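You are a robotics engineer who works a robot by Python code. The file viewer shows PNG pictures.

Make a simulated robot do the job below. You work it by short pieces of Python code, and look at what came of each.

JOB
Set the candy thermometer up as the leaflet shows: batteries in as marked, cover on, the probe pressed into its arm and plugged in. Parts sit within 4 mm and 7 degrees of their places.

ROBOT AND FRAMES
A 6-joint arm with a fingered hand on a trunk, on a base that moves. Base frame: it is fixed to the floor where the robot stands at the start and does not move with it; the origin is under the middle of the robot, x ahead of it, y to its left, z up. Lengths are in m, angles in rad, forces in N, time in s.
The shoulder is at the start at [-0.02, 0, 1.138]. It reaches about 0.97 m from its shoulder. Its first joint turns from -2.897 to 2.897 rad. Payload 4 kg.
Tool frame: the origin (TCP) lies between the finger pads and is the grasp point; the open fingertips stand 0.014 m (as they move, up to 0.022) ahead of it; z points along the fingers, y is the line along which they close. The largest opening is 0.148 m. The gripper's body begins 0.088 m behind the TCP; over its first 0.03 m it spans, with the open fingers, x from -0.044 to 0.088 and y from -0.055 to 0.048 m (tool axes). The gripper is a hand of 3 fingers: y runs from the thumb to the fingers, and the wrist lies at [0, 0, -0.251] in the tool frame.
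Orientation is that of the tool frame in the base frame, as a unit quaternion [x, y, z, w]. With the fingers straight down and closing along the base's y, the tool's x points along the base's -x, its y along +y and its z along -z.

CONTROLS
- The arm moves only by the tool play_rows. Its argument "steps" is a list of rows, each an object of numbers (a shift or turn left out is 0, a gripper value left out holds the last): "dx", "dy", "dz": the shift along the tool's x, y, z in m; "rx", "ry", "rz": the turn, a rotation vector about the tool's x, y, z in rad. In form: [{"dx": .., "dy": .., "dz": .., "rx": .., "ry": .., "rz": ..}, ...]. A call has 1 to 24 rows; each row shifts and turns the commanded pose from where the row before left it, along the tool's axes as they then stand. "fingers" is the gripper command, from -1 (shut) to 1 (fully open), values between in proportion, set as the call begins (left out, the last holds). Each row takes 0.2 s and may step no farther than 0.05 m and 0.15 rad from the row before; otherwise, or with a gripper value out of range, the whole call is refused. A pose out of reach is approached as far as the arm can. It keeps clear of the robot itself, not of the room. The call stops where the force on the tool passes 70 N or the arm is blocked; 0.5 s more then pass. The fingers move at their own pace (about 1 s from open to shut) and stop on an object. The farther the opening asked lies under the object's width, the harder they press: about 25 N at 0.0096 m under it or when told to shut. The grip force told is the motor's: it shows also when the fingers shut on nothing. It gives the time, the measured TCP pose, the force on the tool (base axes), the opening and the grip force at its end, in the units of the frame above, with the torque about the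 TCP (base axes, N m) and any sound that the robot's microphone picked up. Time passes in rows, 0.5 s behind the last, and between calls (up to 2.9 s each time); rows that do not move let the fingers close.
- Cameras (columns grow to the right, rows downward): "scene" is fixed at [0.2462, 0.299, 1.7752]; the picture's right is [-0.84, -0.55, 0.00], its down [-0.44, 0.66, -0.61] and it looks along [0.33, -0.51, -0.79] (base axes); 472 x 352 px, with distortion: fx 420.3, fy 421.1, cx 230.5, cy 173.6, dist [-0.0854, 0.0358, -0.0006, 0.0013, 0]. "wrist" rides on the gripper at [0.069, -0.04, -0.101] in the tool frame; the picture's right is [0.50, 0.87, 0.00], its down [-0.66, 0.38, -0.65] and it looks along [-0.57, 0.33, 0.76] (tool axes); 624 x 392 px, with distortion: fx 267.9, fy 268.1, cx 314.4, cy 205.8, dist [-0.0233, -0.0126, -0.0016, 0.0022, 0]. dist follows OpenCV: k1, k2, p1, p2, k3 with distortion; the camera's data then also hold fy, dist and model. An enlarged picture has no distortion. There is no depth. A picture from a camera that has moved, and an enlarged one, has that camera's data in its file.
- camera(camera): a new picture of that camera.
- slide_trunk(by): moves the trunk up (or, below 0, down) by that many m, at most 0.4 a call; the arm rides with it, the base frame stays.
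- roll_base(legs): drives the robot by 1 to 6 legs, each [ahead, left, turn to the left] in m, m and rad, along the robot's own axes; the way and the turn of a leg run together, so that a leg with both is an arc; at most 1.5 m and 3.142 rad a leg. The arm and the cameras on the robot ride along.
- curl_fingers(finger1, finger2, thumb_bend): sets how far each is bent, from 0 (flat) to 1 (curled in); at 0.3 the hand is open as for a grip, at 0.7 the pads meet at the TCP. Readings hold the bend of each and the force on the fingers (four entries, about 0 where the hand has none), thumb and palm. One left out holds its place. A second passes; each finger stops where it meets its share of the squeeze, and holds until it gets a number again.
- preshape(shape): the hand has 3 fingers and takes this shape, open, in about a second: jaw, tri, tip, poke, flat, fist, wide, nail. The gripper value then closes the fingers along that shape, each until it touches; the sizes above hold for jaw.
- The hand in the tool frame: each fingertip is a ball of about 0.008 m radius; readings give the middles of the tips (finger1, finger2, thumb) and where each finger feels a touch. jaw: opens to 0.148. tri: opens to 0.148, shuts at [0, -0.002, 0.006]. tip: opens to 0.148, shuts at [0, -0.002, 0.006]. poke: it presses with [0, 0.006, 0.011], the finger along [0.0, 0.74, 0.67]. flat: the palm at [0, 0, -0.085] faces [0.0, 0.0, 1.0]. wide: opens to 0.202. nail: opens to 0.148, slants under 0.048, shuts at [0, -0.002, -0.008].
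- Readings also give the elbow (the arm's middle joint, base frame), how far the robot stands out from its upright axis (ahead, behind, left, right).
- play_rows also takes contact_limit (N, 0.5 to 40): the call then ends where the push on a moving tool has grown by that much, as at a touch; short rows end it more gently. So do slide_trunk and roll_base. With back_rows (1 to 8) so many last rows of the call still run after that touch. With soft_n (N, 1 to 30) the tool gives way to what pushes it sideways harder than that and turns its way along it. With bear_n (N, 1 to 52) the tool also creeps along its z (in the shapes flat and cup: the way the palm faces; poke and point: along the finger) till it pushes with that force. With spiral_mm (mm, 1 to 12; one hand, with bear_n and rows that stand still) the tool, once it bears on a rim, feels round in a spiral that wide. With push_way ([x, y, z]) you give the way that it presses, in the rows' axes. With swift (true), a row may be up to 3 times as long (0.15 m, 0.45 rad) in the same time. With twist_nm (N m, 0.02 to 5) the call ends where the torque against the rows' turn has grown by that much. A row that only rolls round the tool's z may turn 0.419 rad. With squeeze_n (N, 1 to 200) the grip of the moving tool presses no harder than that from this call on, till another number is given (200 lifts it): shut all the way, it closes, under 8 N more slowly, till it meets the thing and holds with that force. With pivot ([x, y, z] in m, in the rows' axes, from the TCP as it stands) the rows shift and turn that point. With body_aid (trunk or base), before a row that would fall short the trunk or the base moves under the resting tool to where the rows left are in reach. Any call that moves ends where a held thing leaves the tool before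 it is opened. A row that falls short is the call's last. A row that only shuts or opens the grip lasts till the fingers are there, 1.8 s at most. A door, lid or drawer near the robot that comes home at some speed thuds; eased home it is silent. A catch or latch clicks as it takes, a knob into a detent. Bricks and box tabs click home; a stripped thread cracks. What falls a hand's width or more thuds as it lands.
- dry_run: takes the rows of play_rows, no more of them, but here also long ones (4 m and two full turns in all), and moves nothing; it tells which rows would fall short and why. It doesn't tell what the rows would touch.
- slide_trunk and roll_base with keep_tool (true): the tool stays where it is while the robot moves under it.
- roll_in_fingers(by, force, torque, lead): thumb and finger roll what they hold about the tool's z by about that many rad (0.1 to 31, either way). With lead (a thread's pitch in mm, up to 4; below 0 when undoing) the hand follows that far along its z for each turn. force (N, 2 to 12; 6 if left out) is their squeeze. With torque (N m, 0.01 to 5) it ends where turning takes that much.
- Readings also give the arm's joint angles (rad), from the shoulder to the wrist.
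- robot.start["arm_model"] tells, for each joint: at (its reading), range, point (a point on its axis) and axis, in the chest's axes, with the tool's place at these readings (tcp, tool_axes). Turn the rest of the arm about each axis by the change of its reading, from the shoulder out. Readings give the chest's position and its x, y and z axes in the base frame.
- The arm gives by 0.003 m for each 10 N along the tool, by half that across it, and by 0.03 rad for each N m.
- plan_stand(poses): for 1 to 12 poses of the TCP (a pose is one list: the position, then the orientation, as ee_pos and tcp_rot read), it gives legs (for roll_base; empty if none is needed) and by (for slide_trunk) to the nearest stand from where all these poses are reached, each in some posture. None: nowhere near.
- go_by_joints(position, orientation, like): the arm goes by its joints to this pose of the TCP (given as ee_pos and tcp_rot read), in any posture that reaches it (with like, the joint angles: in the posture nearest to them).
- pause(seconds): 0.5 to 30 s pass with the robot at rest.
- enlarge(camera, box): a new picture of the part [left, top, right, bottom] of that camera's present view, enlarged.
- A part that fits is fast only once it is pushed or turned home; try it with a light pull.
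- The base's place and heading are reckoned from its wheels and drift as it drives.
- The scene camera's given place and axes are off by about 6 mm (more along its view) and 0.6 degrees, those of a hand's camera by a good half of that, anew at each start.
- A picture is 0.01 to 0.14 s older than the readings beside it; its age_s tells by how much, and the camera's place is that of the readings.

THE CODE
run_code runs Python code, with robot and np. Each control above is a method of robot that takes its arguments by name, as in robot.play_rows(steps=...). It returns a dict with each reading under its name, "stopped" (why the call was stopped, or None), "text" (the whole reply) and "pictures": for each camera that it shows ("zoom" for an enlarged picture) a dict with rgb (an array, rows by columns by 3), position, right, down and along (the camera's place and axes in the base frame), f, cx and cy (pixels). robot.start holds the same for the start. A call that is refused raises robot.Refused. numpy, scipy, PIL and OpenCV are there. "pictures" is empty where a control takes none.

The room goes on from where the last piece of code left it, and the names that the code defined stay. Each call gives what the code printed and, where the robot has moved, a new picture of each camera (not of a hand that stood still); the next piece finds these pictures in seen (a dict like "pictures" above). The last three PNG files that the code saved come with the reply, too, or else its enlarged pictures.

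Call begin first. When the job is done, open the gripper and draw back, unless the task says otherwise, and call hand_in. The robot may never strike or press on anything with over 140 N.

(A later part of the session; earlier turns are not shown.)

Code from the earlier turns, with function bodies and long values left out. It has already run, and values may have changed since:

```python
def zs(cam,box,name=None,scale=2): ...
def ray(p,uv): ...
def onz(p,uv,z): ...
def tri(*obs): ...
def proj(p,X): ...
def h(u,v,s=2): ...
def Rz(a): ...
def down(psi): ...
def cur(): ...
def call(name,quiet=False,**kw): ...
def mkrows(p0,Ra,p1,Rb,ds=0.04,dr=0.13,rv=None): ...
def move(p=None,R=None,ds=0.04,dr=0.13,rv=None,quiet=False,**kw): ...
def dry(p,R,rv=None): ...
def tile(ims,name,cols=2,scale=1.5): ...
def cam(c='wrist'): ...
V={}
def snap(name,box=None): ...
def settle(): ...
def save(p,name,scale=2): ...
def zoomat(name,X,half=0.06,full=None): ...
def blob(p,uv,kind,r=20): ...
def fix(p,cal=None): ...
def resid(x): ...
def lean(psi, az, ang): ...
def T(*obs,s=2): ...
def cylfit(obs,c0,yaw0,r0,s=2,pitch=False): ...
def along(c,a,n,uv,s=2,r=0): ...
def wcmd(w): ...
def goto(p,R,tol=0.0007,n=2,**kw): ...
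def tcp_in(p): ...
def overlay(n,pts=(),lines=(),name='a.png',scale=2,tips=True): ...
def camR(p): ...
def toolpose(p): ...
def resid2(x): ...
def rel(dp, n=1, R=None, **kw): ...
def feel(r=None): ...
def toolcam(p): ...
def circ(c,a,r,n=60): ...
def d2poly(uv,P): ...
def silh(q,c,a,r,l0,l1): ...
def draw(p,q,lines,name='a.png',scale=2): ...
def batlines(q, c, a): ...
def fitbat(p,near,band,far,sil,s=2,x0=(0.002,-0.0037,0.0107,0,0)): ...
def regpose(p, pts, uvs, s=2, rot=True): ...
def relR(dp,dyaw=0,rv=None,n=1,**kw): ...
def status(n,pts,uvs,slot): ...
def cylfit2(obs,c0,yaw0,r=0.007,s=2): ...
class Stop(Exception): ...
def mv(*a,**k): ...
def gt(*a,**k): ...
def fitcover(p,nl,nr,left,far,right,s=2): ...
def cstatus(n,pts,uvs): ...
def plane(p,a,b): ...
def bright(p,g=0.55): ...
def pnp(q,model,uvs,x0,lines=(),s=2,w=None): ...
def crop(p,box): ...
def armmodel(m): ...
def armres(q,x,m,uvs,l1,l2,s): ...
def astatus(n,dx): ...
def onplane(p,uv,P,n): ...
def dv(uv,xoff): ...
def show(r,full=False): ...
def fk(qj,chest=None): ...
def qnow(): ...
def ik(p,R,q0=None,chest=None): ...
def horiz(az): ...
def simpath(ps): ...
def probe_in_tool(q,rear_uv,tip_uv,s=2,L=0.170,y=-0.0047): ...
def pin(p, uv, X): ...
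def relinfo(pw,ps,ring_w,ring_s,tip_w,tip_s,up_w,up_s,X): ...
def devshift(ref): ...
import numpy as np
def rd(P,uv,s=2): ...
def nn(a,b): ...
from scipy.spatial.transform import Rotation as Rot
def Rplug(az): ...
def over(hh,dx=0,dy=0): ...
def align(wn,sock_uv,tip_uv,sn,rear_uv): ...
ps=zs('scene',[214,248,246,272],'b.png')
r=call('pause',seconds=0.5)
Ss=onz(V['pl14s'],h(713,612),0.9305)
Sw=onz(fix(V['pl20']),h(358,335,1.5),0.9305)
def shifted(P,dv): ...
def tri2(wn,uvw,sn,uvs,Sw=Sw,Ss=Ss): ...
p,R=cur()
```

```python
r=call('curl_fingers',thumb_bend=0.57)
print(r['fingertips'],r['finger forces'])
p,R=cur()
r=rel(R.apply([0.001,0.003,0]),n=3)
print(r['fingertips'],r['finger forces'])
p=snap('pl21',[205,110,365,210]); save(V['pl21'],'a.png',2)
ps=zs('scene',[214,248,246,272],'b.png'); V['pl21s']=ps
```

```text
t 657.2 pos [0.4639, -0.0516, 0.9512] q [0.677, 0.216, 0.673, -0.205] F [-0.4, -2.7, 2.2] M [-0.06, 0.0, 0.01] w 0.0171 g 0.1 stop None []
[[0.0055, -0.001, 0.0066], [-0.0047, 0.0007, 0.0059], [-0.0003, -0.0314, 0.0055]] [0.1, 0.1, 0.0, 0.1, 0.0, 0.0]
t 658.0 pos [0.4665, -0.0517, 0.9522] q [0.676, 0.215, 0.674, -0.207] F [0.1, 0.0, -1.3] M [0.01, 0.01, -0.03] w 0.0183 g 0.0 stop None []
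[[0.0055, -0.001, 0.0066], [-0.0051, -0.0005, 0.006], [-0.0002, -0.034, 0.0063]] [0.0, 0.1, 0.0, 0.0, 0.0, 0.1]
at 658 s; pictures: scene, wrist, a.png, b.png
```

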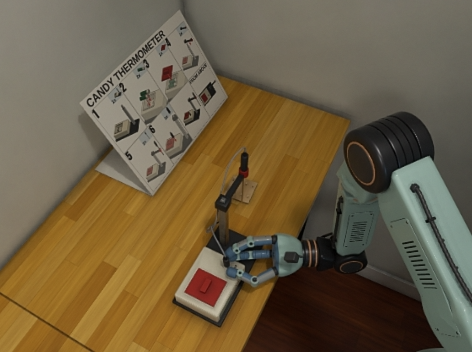

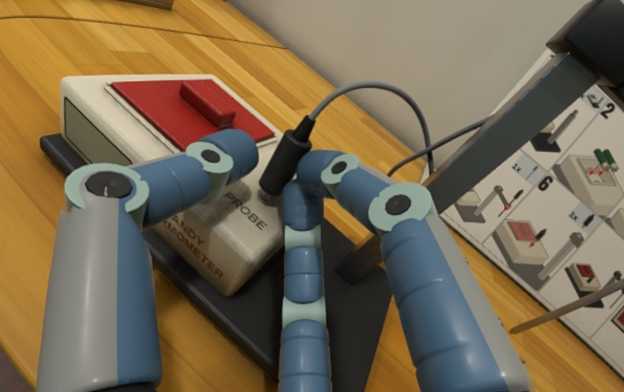

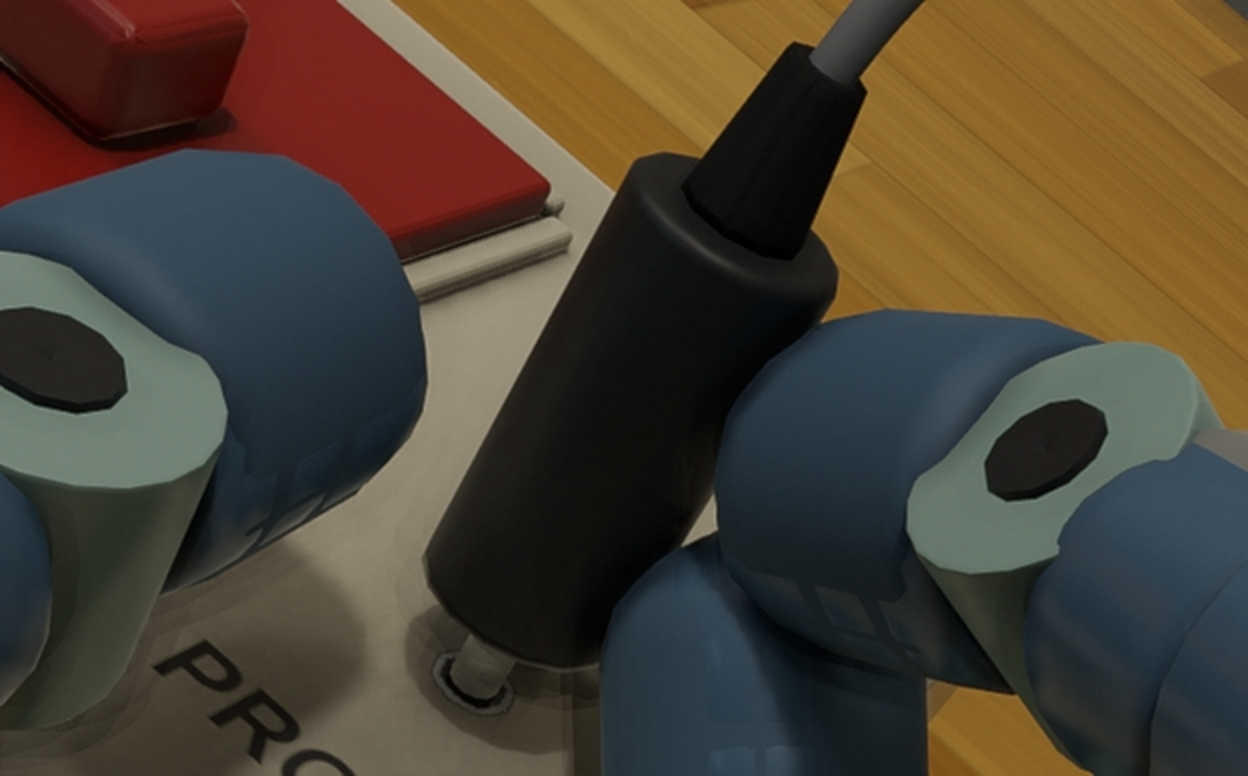

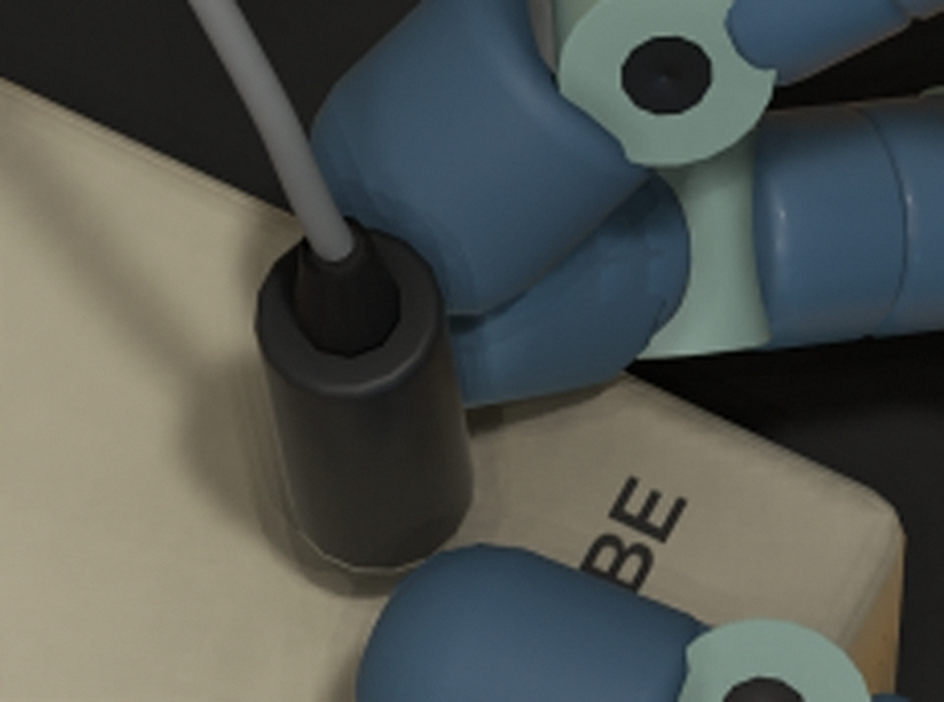

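```python
p,R=cur()
Sw=onz(fix(V['pl21']),h(474,682),0.9305); print(Sw)
for nm,uw,us in (('relief top',(835,66),(333,250)),('rear face',(745,220),(350,312))):
    X,e=tri2('pl21',uw,'pl21s',us,Sw=Sw); v=X-Sw
    print(nm,X,e,'from socket',v,np.linalg.norm(v),'tilt',np.degrees(np.arctan2(np.hypot(*v[:2]),v[2])),'tool',R.inv().apply(X-p))
print('socket in tool',R.inv().apply(Sw-p))
def Rpit(az,th): return horiz(az)*Rot.from_rotvec([0,-th,0])
print(Rpit(0.6,0.3).as_matrix())
for th in (0.3,0.6,0.9,1.05):
    simpath([(p+np.array([0,0,0.01]),Rpit(0.6,th))])
```

```text
[ 0.466  -0.0349  0.9305]
relief top [ 0.4696 -0.0324  0.9773] 0.0004102546091534796 from socket [0.0036 0.0025 0.0468] 0.04704353716503739 tilt 5.332987253527204 tool [ 0.0254 -0.0139  0.0133]
rear face [ 0.4686 -0.033   0.9673] 0.0003104992554642106 from socket [0.0027 0.0019 0.0368] 0.03690997226199526 tilt 5.049867393788467 tool [ 0.0153 -0.014   0.0123]
socket in tool [-0.0215 -0.0143  0.0093]
[[ 0.2439  0.5646  0.7885]
 [ 0.1669 -0.8253  0.5394]
 [ 0.9553  0.     -0.2955]]
[ 0.56  0.67  2.32 -1.18 -1.31  1.65] maxstep 0.03 err 0.0
[ 0.49  0.47  2.31 -1.26 -0.93  1.88] maxstep 0.06 err 0.0
[ 0.38  0.35  2.23 -1.59 -0.58  2.33] maxstep 0.13 err 0.0
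[ 0.32  0.33  2.17 -1.95 -0.48  2.73] maxstep 0.22 err 0.0
at 658 s; pictures: none, as the robot has not moved
```

```python
AXw=np.array([0.0036,0.0025,0.0468]); AXw/=np.linalg.norm(AXw)
GP=Sw+AXw*(0.007+0.0205)
R1=Rpit(0.6,0.39)
def tcp_for(y): return GP-R1.apply([0,y,0.0058])
r=rel(R.apply([0.004,0.002,0]),n=2,contact_limit=4)
r=mv(tcp_for(-0.016),R1,ds=0.004,dr=0.06)
r=gt(tcp_for(-0.0125),R1,tol=0.0004)
print(r['fingertips'],r['finger forces'])
p=snap('pl22',[205,120,365,220]); save(V['pl22'],'a.png',2)
ps=zs('scene',[214,248,246,272],'b.png'); V['pl22s']=ps
```

```text
t 658.9 pos [0.4672, -0.0523, 0.9556] q [0.676, 0.216, 0.673, -0.207] F [0.0, 0.0, 0.1] M [0.03, 0.03, 0.02] w 0.0182 g 0.0 stop None []
t 660.7 pos [0.4723, -0.0511, 0.9629] q [0.792, 0.245, 0.534, -0.165] F [0.4, -0.6, -1.2] M [0.01, 0.0, 0.03] w 0.0182 g 0.1 stop None []
t 662.5 pos [0.4717, -0.0485, 0.9603] q [0.794, 0.246, 0.53, -0.165] F [0.4, -0.1, -0.2] M [0.0, 0.01, 0.02] w 0.0182 g 0.1 stop None []
[[0.0055, -0.001, 0.0066], [-0.0051, -0.0005, 0.006], [-0.0002, -0.034, 0.0063]] [0.1, 0.0, 0.0, 0.0, 0.0, 0.0]
at 662 s; pictures: scene, wrist, a.png, b.png
```

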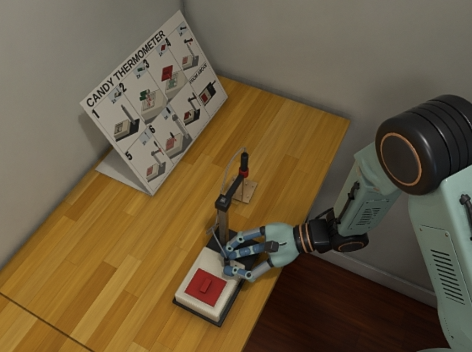

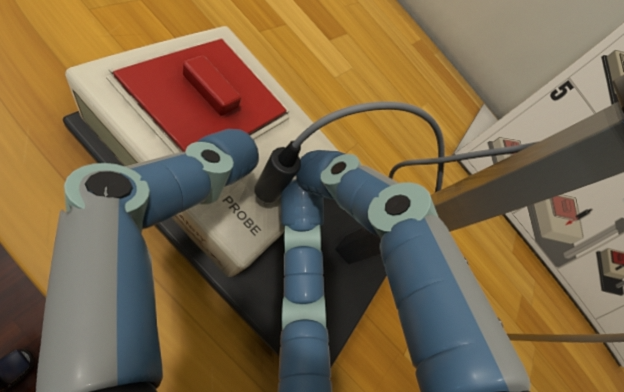

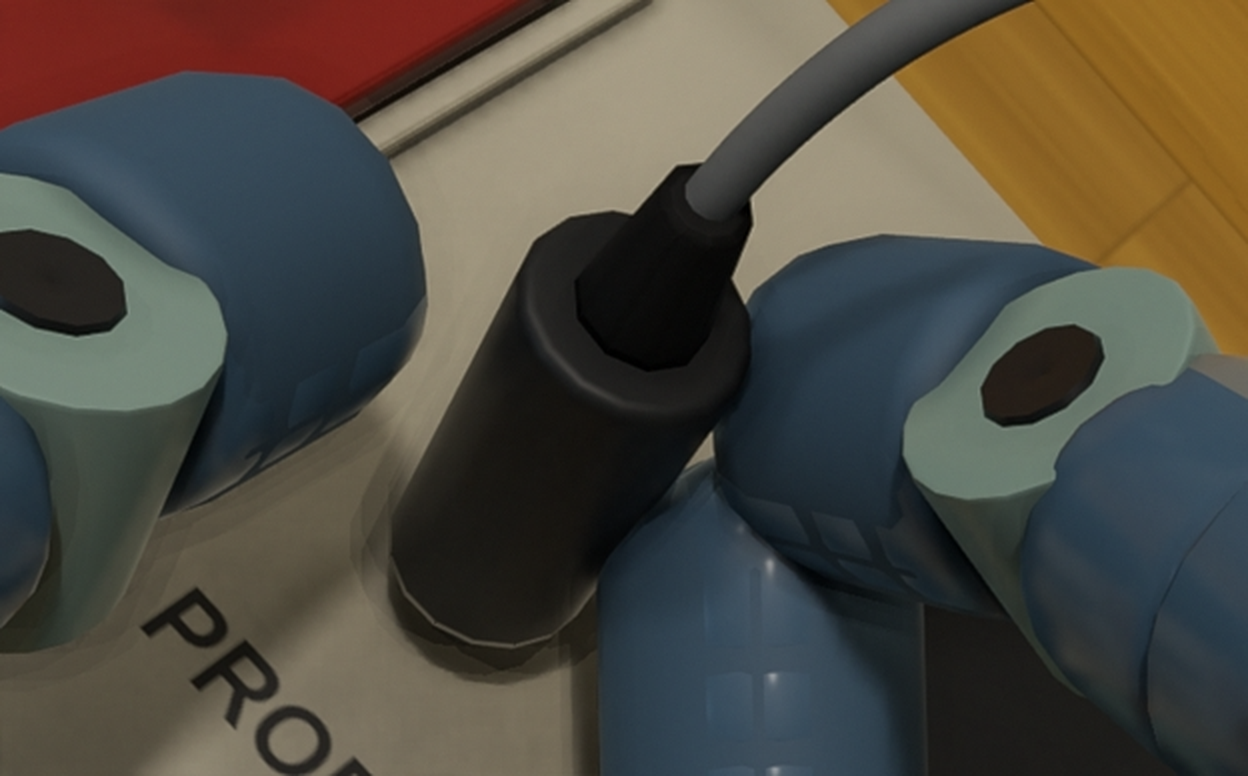

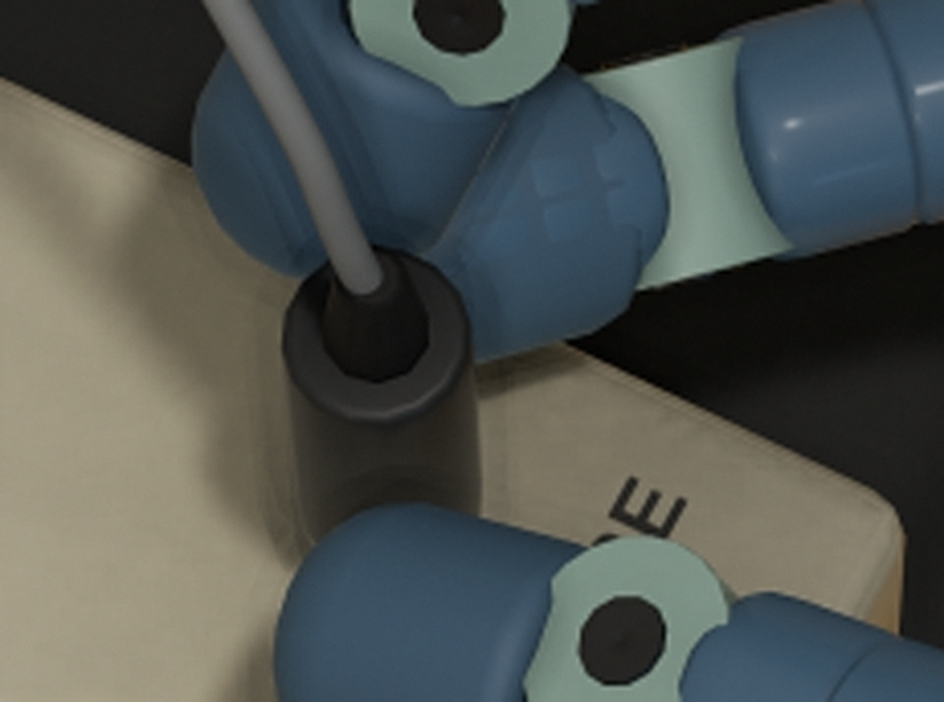

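```python
p,R=cur()
for nm,uw,us in (('relief top',(714,202),(362,282)),('rear face',(640,312),(377,335))):
    X,e=tri2('pl22',uw,'pl22s',us,Sw=Sw); v=X-Sw
    print(nm,X,e,'from socket',v,np.linalg.norm(v),'tilt',np.degrees(np.arctan2(np.hypot(*v[:2]),v[2])),'tool',R.inv().apply(X-p))
print('socket in tool',R.inv().apply(Sw-p))
```

```text
relief top [ 0.4668 -0.0321  0.9751] 0.00030943053743967433 from socket [0.0008 0.0028 0.0446] 0.04471767931191908 tilt 3.801962301408491 tool [ 0.0157 -0.0164 -0.0008]
rear face [ 0.466  -0.0329  0.9656] 0.0007248442527011904 from socket [0.0001 0.002  0.0351] 0.03514778120903029 tilt 3.308853352062663 tool [ 0.0065 -0.0161  0.0018]
socket in tool [-0.0264 -0.0144  0.0142]
at 662 s; pictures: none, as the robot has not moved
```

```python
GP=Sw+np.array([0,0,0.0052+0.0205])
r=gt(GP-R1.apply([0,-0.014,0.0053]),R1,tol=0.0004)
r=call('play_rows',steps=[{}]*6,fingers=-1,squeeze_n=18)
print(r['fingertips'],r['finger forces'],r.get('touch'),r.get('mean force'))
p=snap('pl23',[205,120,365,220]); save(V['pl23'],'a.png',2)
ps=zs('scene',[214,248,246,272],'b.png'); V['pl23s']=ps
p,R=cur(); print('socket in tool',R.inv().apply(Sw-p))
```

```text
t 664.0 pos [0.4713, -0.0493, 0.9608] q [0.794, 0.246, 0.531, -0.165] F [-0.1, 0.8, -0.4] M [0.02, -0.02, -0.01] w 0.0182 g 0.1 stop None []
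t 665.6 pos [0.4712, -0.0489, 0.9607] q [0.794, 0.246, 0.531, -0.165] F [-1.0, 1.7, -0.5] M [0.01, -0.02, 0.02] w 0.0129 g 18.3 stop None []
[[0.0051, 0.0006, 0.0064], [-0.0054, -0.0005, 0.006], [0.0003, -0.0227, 0.0054]] [0.0, 0.0, 0.0, 0.0, 15.8, 0.1] [None, None, [0.0007, -0.019, 0.0062]] [-0.33, 0.52, 0.14]
socket in tool [-0.0265 -0.0145  0.0149]
at 666 s; pictures: scene, wrist, a.png, b.png
```

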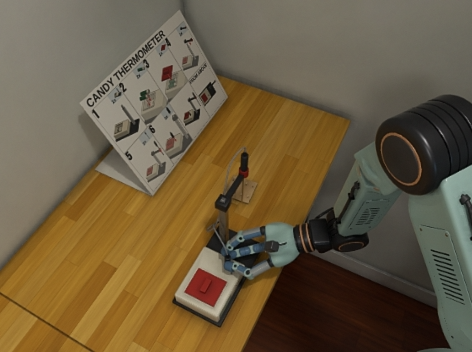

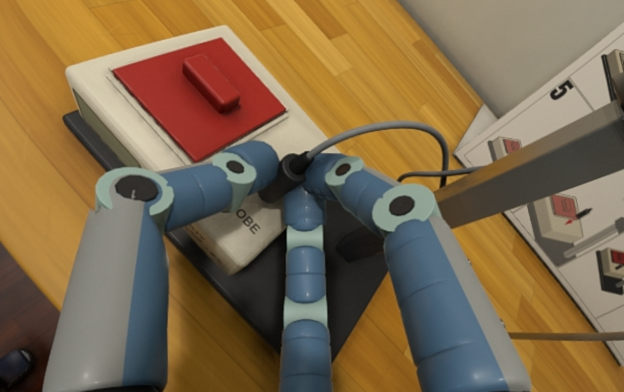

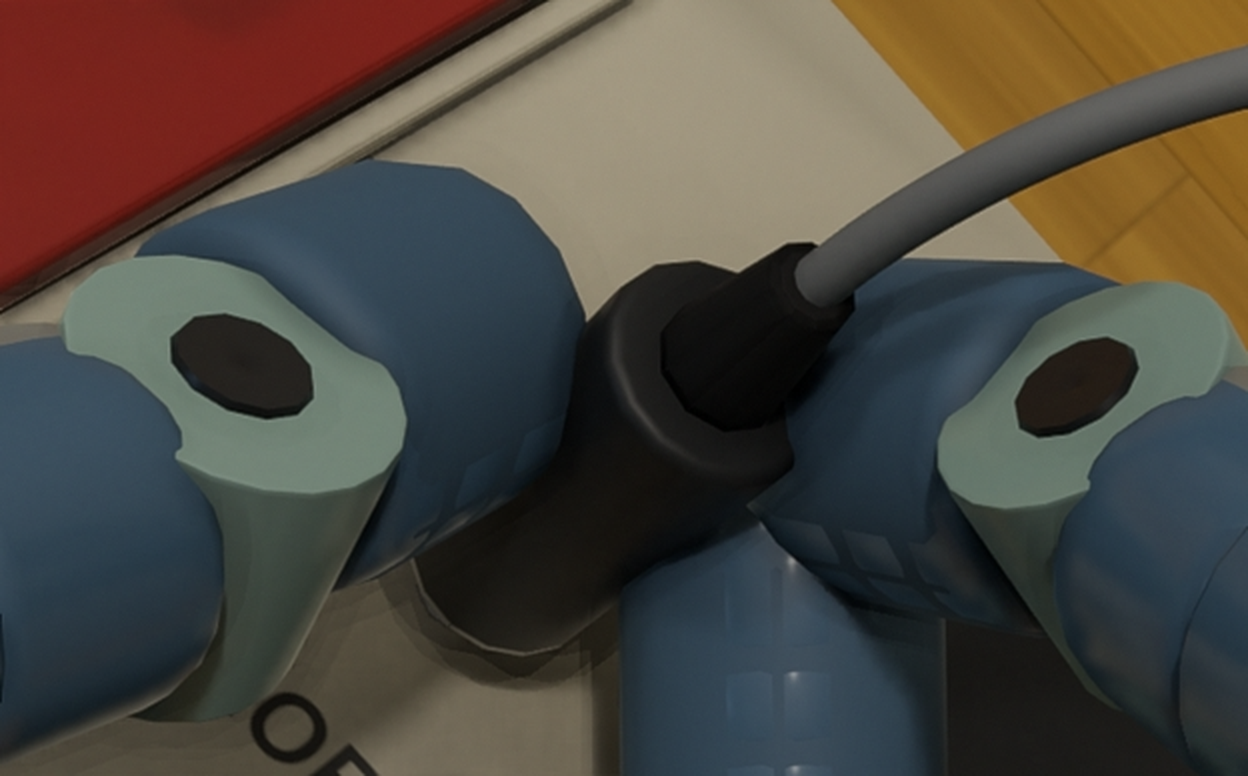

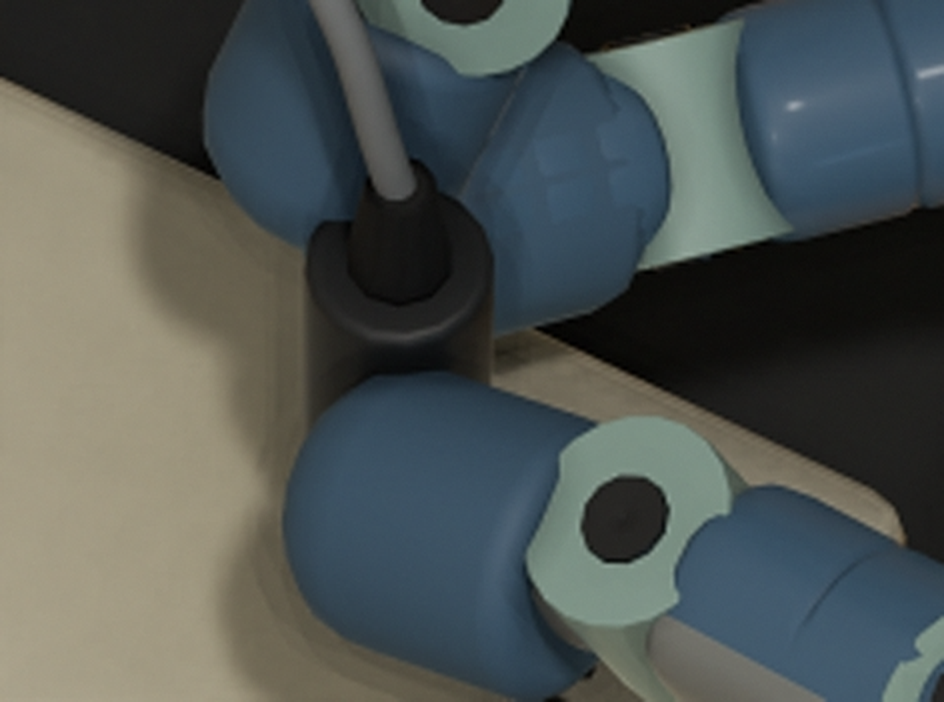

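```python
p,R=cur()
for nm,uw,us in (('relief top',(817,285),(398,187)),('rear face',(720,366),(400,262))):
    X,e=tri2('pl23',uw,'pl23s',us,Sw=Sw); v=X-Sw
    print(nm,X,e,'from socket',v,np.linalg.norm(v),'tilt',np.degrees(np.arctan2(np.hypot(*v[:2]),v[2])),'tool',R.inv().apply(X-p))
```

```text
relief top [ 0.4687 -0.0394  0.9765] 0.0003650847091825107 from socket [ 0.0027 -0.0045  0.046 ] 0.04628134188245573 tilt 6.525169195405744 tool [ 0.0158 -0.0093 -0.003 ]
rear face [ 0.4679 -0.0385  0.9668] 0.00031121398922369115 from socket [ 0.002  -0.0036  0.0363] 0.036499948557917 tilt 6.4710898924237865 tool [ 0.0068 -0.0104  0.0006]
at 666 s; pictures: none, as the robot has not moved
```

```python
u=v/np.linalg.norm(v); rv=np.cross(u,[0,0,1.0]); Q=Rot.from_rotvec(rv)
piv=Sw.copy()
R2=Q*R; P2=piv+Q.apply(p-piv); print(P2-p)
r=mv(P2,R2,ds=0.001,dr=0.03)
r=gt(P2,R2,tol=0.0004)
print(r['fingertips'],r['finger forces'],r.get('touch'))
p=snap('pl24',[205,120,365,220]); save(V['pl24'],'a.png',2)
ps=zs('scene',[214,248,246,272],'b.png'); V['pl24s']=ps
```

```text
[-0.0017  0.0031  0.0015]
t 666.7 pos [0.4687, -0.0445, 0.9628] q [0.785, 0.279, 0.538, -0.123] F [-0.2, 1.1, -0.3] M [0.0, 0.01, 0.0] w 0.0128 g 17.5 stop None []
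t 668.4 pos [0.4695, -0.0472, 0.9637] q [0.786, 0.276, 0.54, -0.118] F [-0.6, 1.3, -0.4] M [0.06, 0.03, -0.01] w 0.0129 g 17.2 stop None []
[[0.0051, 0.0006, 0.0064], [-0.0054, -0.0005, 0.006], [0.0008, -0.0248, 0.0052]] [0.1, 0.0, 0.0, 0.1, 16.9, 0.0] [None, None, [0.0003, -0.0188, 0.0064]]
at 668 s; pictures: scene, wrist, a.png, b.png
```

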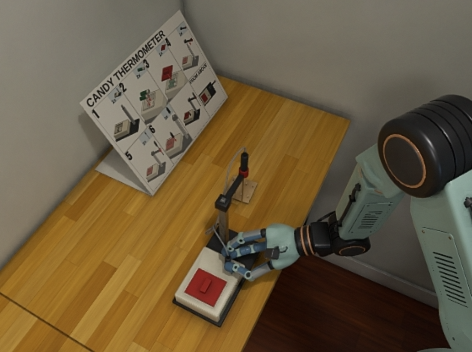

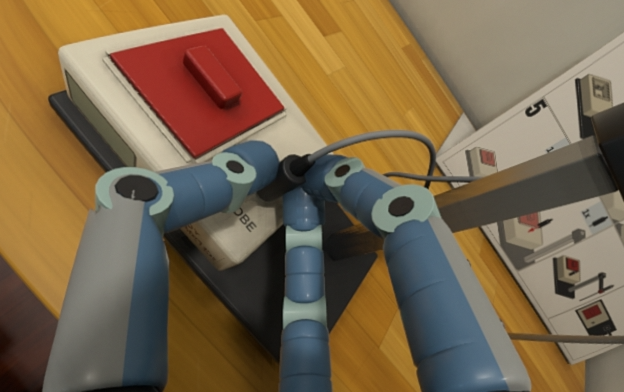

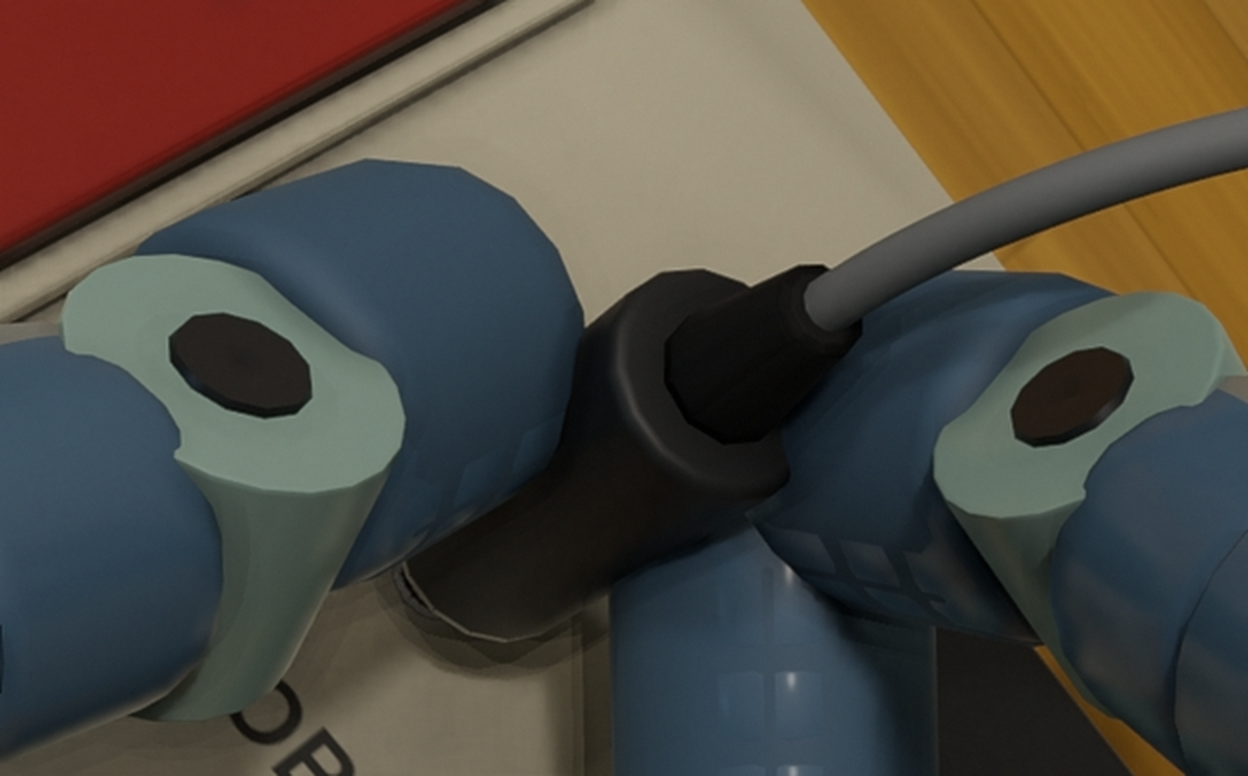

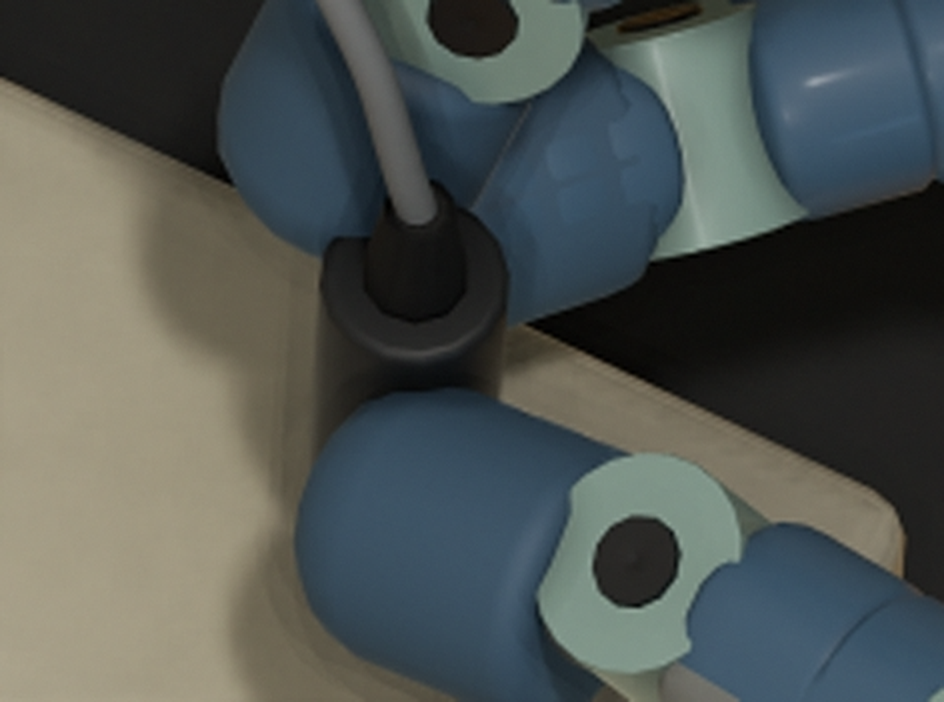

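```python
p,R=cur()
for nm,uw,us in (('relief top',(826,310),(416,213)),('rear face',(724,378),(415,280))):
    X,e=tri2('pl24',uw,'pl24s',us,Sw=Sw); v=X-Sw
    print(nm,X,e,'from socket',v,np.linalg.norm(v),'tilt',np.degrees(np.arctan2(np.hypot(*v[:2]),v[2])),'tool',R.inv().apply(X-p))
print(P2,p, (R*R2.inv()).as_rotvec())
```

```text
relief top [ 0.4655 -0.0371  0.9789] 0.00039596662734386537 from socket [-0.0005 -0.0022  0.0484] 0.048481405995828245 tilt 2.6429461315552065 tool [ 0.016  -0.0088 -0.0042]
rear face [ 0.4652 -0.0365  0.9695] 0.00043908849119897144 from socket [-0.0008 -0.0016  0.039 ] 0.03903982479725051 tilt 2.5875617544123286 tool [ 0.0075 -0.0105 -0.0004]
[ 0.4695 -0.0458  0.9622] [ 0.4695 -0.0472  0.9637] [-0.0008 -0.0015 -0.0013]
at 668 s; pictures: none, as the robot has not moved
```

```python
r=rel([0.0002,0.001,-0.005],n=5,contact_limit=5)
print(r['fingertips'],r['finger forces'],r.get('touch'))
if not r['stopped']:
    r=rel([0,0,-0.007],n=7,contact_limit=12)
    print(r['text'])
p=snap('pl25',[205,120,365,220]); save(V['pl25'],'a.png',2)
ps=zs('scene',[214,248,246,272],'b.png'); V['pl25s']=ps
```

```text
t 669.6 pos [0.4669, -0.0467, 0.9599] q [0.785, 0.278, 0.54, -0.121] F [0.2, 2.0, 3.4] M [0.06, 0.02, 0.0] w 0.0128 g 17.9 stop None []
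[[0.0051, 0.0006, 0.0064], [-0.0054, -0.0005, 0.006], [-0.0004, -0.0225, 0.0055]] [0.1, 0.0, 0.1, 0.0, 16.1, 0.0] [None, None, [0.0006, -0.0193, 0.0061]]
t 671.5 pos [0.4682, -0.0465, 0.9551] q [0.784, 0.276, 0.543, -0.123] F [0.8, 0.4, 7.7] M [0.14, 0.04, 0.03] w 0.0127 g 17.6 stop None []
time: 671.5
ee_pos: [0.4682, -0.0465, 0.9551]
tcp_rot: [0.784, 0.276, 0.543, -0.123]
ft_force: [0.8, 0.4, 7.7]
moment: [0.14, 0.04, 0.03]
gripper_width: 0.0127
grip_force: 17.6
shape: jaw
bend: [0.71, 0.71, 0.61]
finger forces: [0.0, 0.0, 0.0, 0.1, 16.5, 0.0]
fingertips: [[0.0058, 0.0007, 0.0064], [-0.0036, 0.0, 0.0061], [-0.0004, -0.0225, 0.0055]]
touch: [-, -, [0.0, -0.0178, 0.0052]]
joint angles: [0.522, 0.616, 0.0, 2.349, -1.112, -1.199, 1.553]
elbow: [0.228, -0.1218, 1.3878]
joints allow a turn about the tool's z of: [1.396, -4.538]
trunk travel left (down, up): [-0.285, 0.032]
robot x, y, heading: [0.0032, 0.0017, -0.003]
stands out: [0.485, 0.27, 0.357, 0.26]
chest position: [-0.0508, 0.0008, 1.1405]
chest axes: [[0.9927, 0.0028, -0.1203], [-0.0028, 1.0, -0.0001], [0.1203, 0.0004, 0.9927]]
at 672 s; pictures: scene, wrist, a.png, b.png
```

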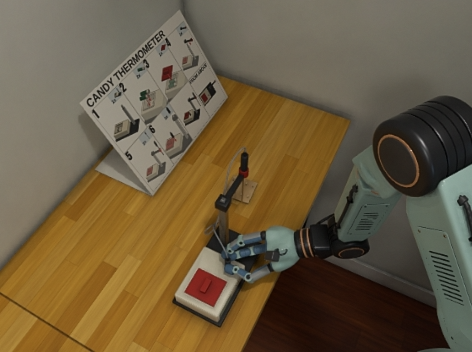

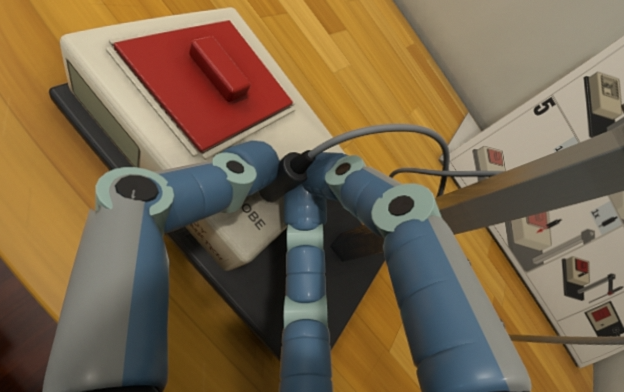

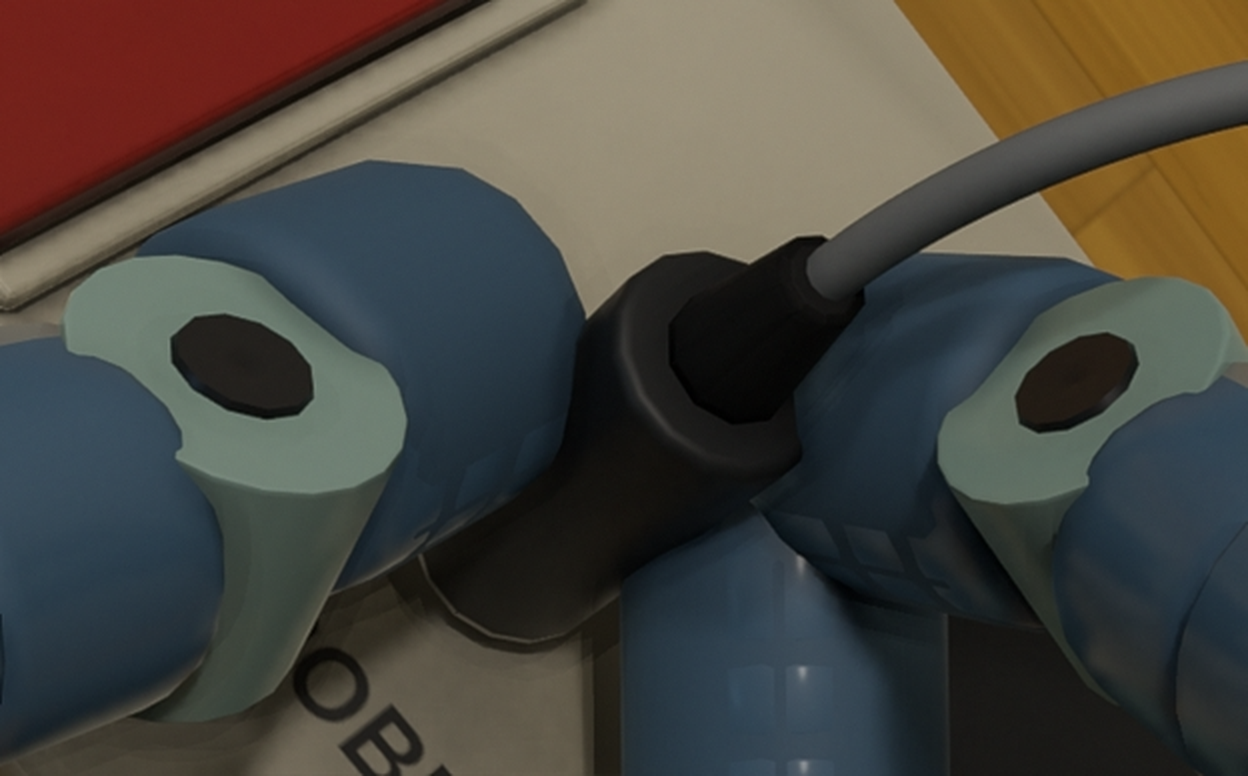

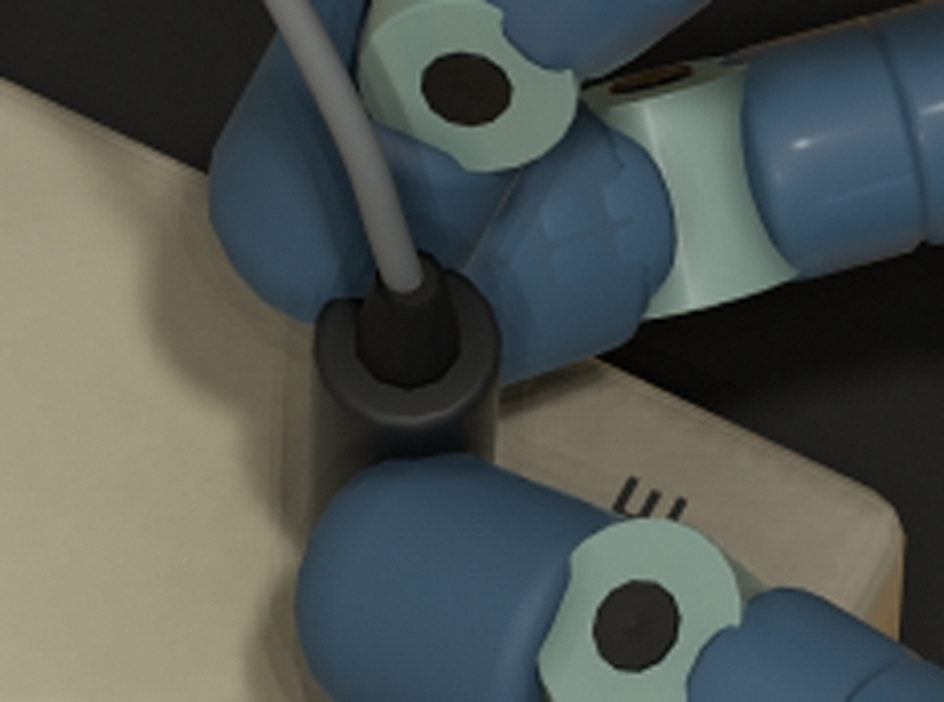

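```python
def plugpose(wn,sn,a,b):
    p,R=V[wn]['tp'],V[wn]['tR']
    for nm,(uw,us) in (('relief top',a),('rear face',b)):
        X,e=tri2(wn,uw,sn,us,Sw=Sw); v=X-Sw
        print(nm,X,round(e,4),'from socket',v,'tilt',round(np.degrees(np.arctan2(np.hypot(*v[:2]),v[2])),1),'tool',R.inv().apply(X-p))
plugpose('pl25','pl25s',((828,280),(406,284)),((728,360),(408,346)))
r=rel([0,0,-0.005],n=5,contact_limit=8)
print(r['text'])
p=snap('pl26',[205,120,365,220]); save(V['pl26'],'a.png',2)
ps=zs('scene',[214,248,246,272],'b.png'); V['pl26s']=ps
```

```text
relief top [ 0.4651 -0.0352  0.9718] 0.0001 from socket [-0.0008 -0.0003  0.0413] tilt 1.2 tool [ 0.0179 -0.0092 -0.0032]
rear face [ 0.4649 -0.0351  0.9621] 0.0001 from socket [-0.001  -0.0002  0.0316] tilt 1.9 tool [ 0.0091 -0.0104  0.0004]
t 673.4 pos [0.4682, -0.0467, 0.9518] q [0.785, 0.275, 0.542, -0.125] F [0.4, 1.1, 3.8] M [0.09, 0.01, -0.03] w 0.013 g 18.0 stop stopped in row 5: the force on the tool changed by as much as was asked; the commanded pose now lies on the row's line, as far along as the tool got ['heard: snap']
time: 673.4
ee_pos: [0.4682, -0.0467, 0.9518]
tcp_rot: [0.785, 0.275, 0.542, -0.125]
ft_force: [0.4, 1.1, 3.8]
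moment: [0.09, 0.01, -0.03]
gripper_width: 0.013
grip_force: 18.0
shape: jaw
bend: [0.71, 0.71, 0.61]
finger forces: [0.1, 0.1, 0.0, 0.1, 16.2, 0.0]
fingertips: [[0.0058, 0.0007, 0.0064], [-0.0036, 0.0, 0.0061], [-0.0004, -0.0225, 0.0055]]
touch: [-, -, [-0.0002, -0.0189, 0.0058]]
joint angles: [0.522, 0.625, 0.0, 2.347, -1.11, -1.203, 1.553]
elbow: [0.2306, -0.123, 1.3895]
joints allow a turn about the tool's z of: [1.396, -4.538]
trunk travel left (down, up): [-0.285, 0.032]
robot x, y, heading: [0.0032, 0.0017, -0.003]
stands out: [0.485, 0.27, 0.357, 0.26]
chest position: [-0.0505, 0.0007, 1.1404]
chest axes: [[0.9927, 0.0027, -0.1207], [-0.0027, 1.0, -0.0001], [0.1207, 0.0004, 0.9927]]
heard: snap
stopped in row 5: the force on the tool changed by as much as was asked; the commanded pose now lies on the row's line, as far along as the tool got
at 673 s; pictures: scene, wrist, a.png, b.png
```

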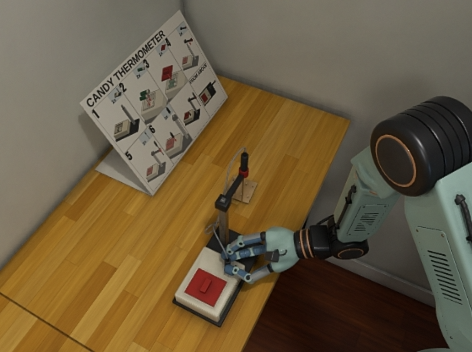

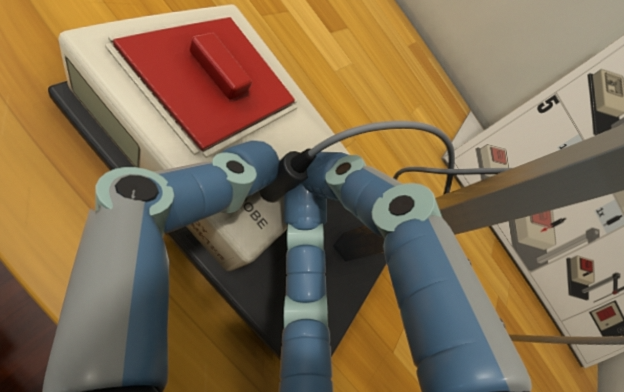

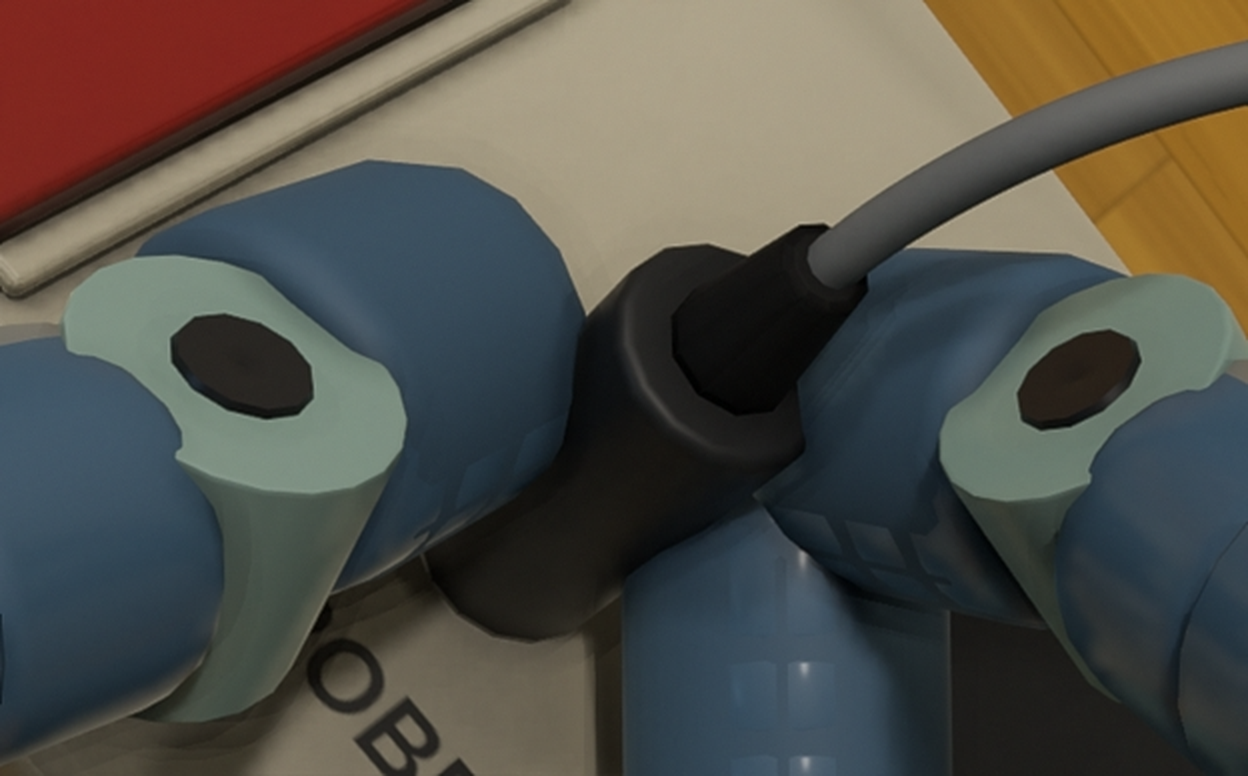

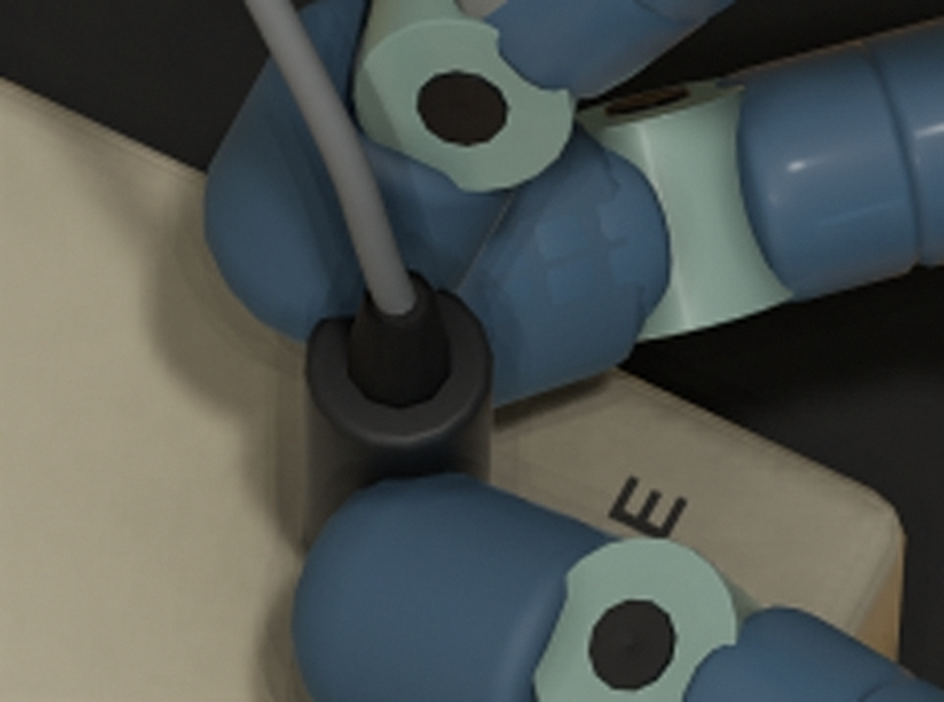

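```python
r=rel([0,0,0.0008],n=1)
r=call('play_rows',steps=[{}]*3,fingers=-1,squeeze_n=4)
print(r['fingertips'],r['finger forces'])
r=call('curl_fingers',thumb_bend=0.53)
p,R=cur()
r=rel(R.apply([0.0,0.008,0])+np.array([0,0,0.002]),n=4)
print(r['fingertips'],r['finger forces'])
p=snap('pl27',[195,120,355,220]); save(V['pl27'],'a.png',2)
ps=zs('scene',[214,248,246,272],'b.png'); V['pl27s']=ps
```

```text
t 673.7 pos [0.4682, -0.0467, 0.9518] q [0.785, 0.275, 0.541, -0.124] F [0.4, 0.5, 3.6] M [0.09, 0.03, 0.0] w 0.013 g 18.3 stop None []
t 674.8 pos [0.468, -0.047, 0.9517] q [0.784, 0.275, 0.542, -0.124] F [0.6, -0.2, 3.8] M [0.05, 0.01, -0.05] w 0.0125 g 4.2 stop None []
[[0.0065, 0.0021, 0.0064], [-0.0041, 0.0007, 0.0071], [0.0007, -0.0248, 0.0054]] [0.0, 0.1, 0.0, 0.0, 4.7, 0.1]
t 676.1 pos [0.4683, -0.0467, 0.9515] q [0.785, 0.274, 0.542, -0.122] F [1.4, -0.5, 1.3] M [-0.01, -0.01, -0.01] w 0.0244 g 0.1 stop None []
t 677.2 pos [0.4735, -0.0529, 0.9543] q [0.785, 0.275, 0.541, -0.124] F [0.2, -1.3, 0.1] M [0.01, 0.0, -0.01] w 0.0243 g 0.0 stop None []
[[0.0066, 0.0003, 0.007], [-0.0047, -0.0005, 0.0061], [-0.0001, -0.0391, 0.0065]] [0.1, 0.0, 0.0, 0.0, 0.0, 0.1]
at 677 s; pictures: scene, wrist, a.png, b.png
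```

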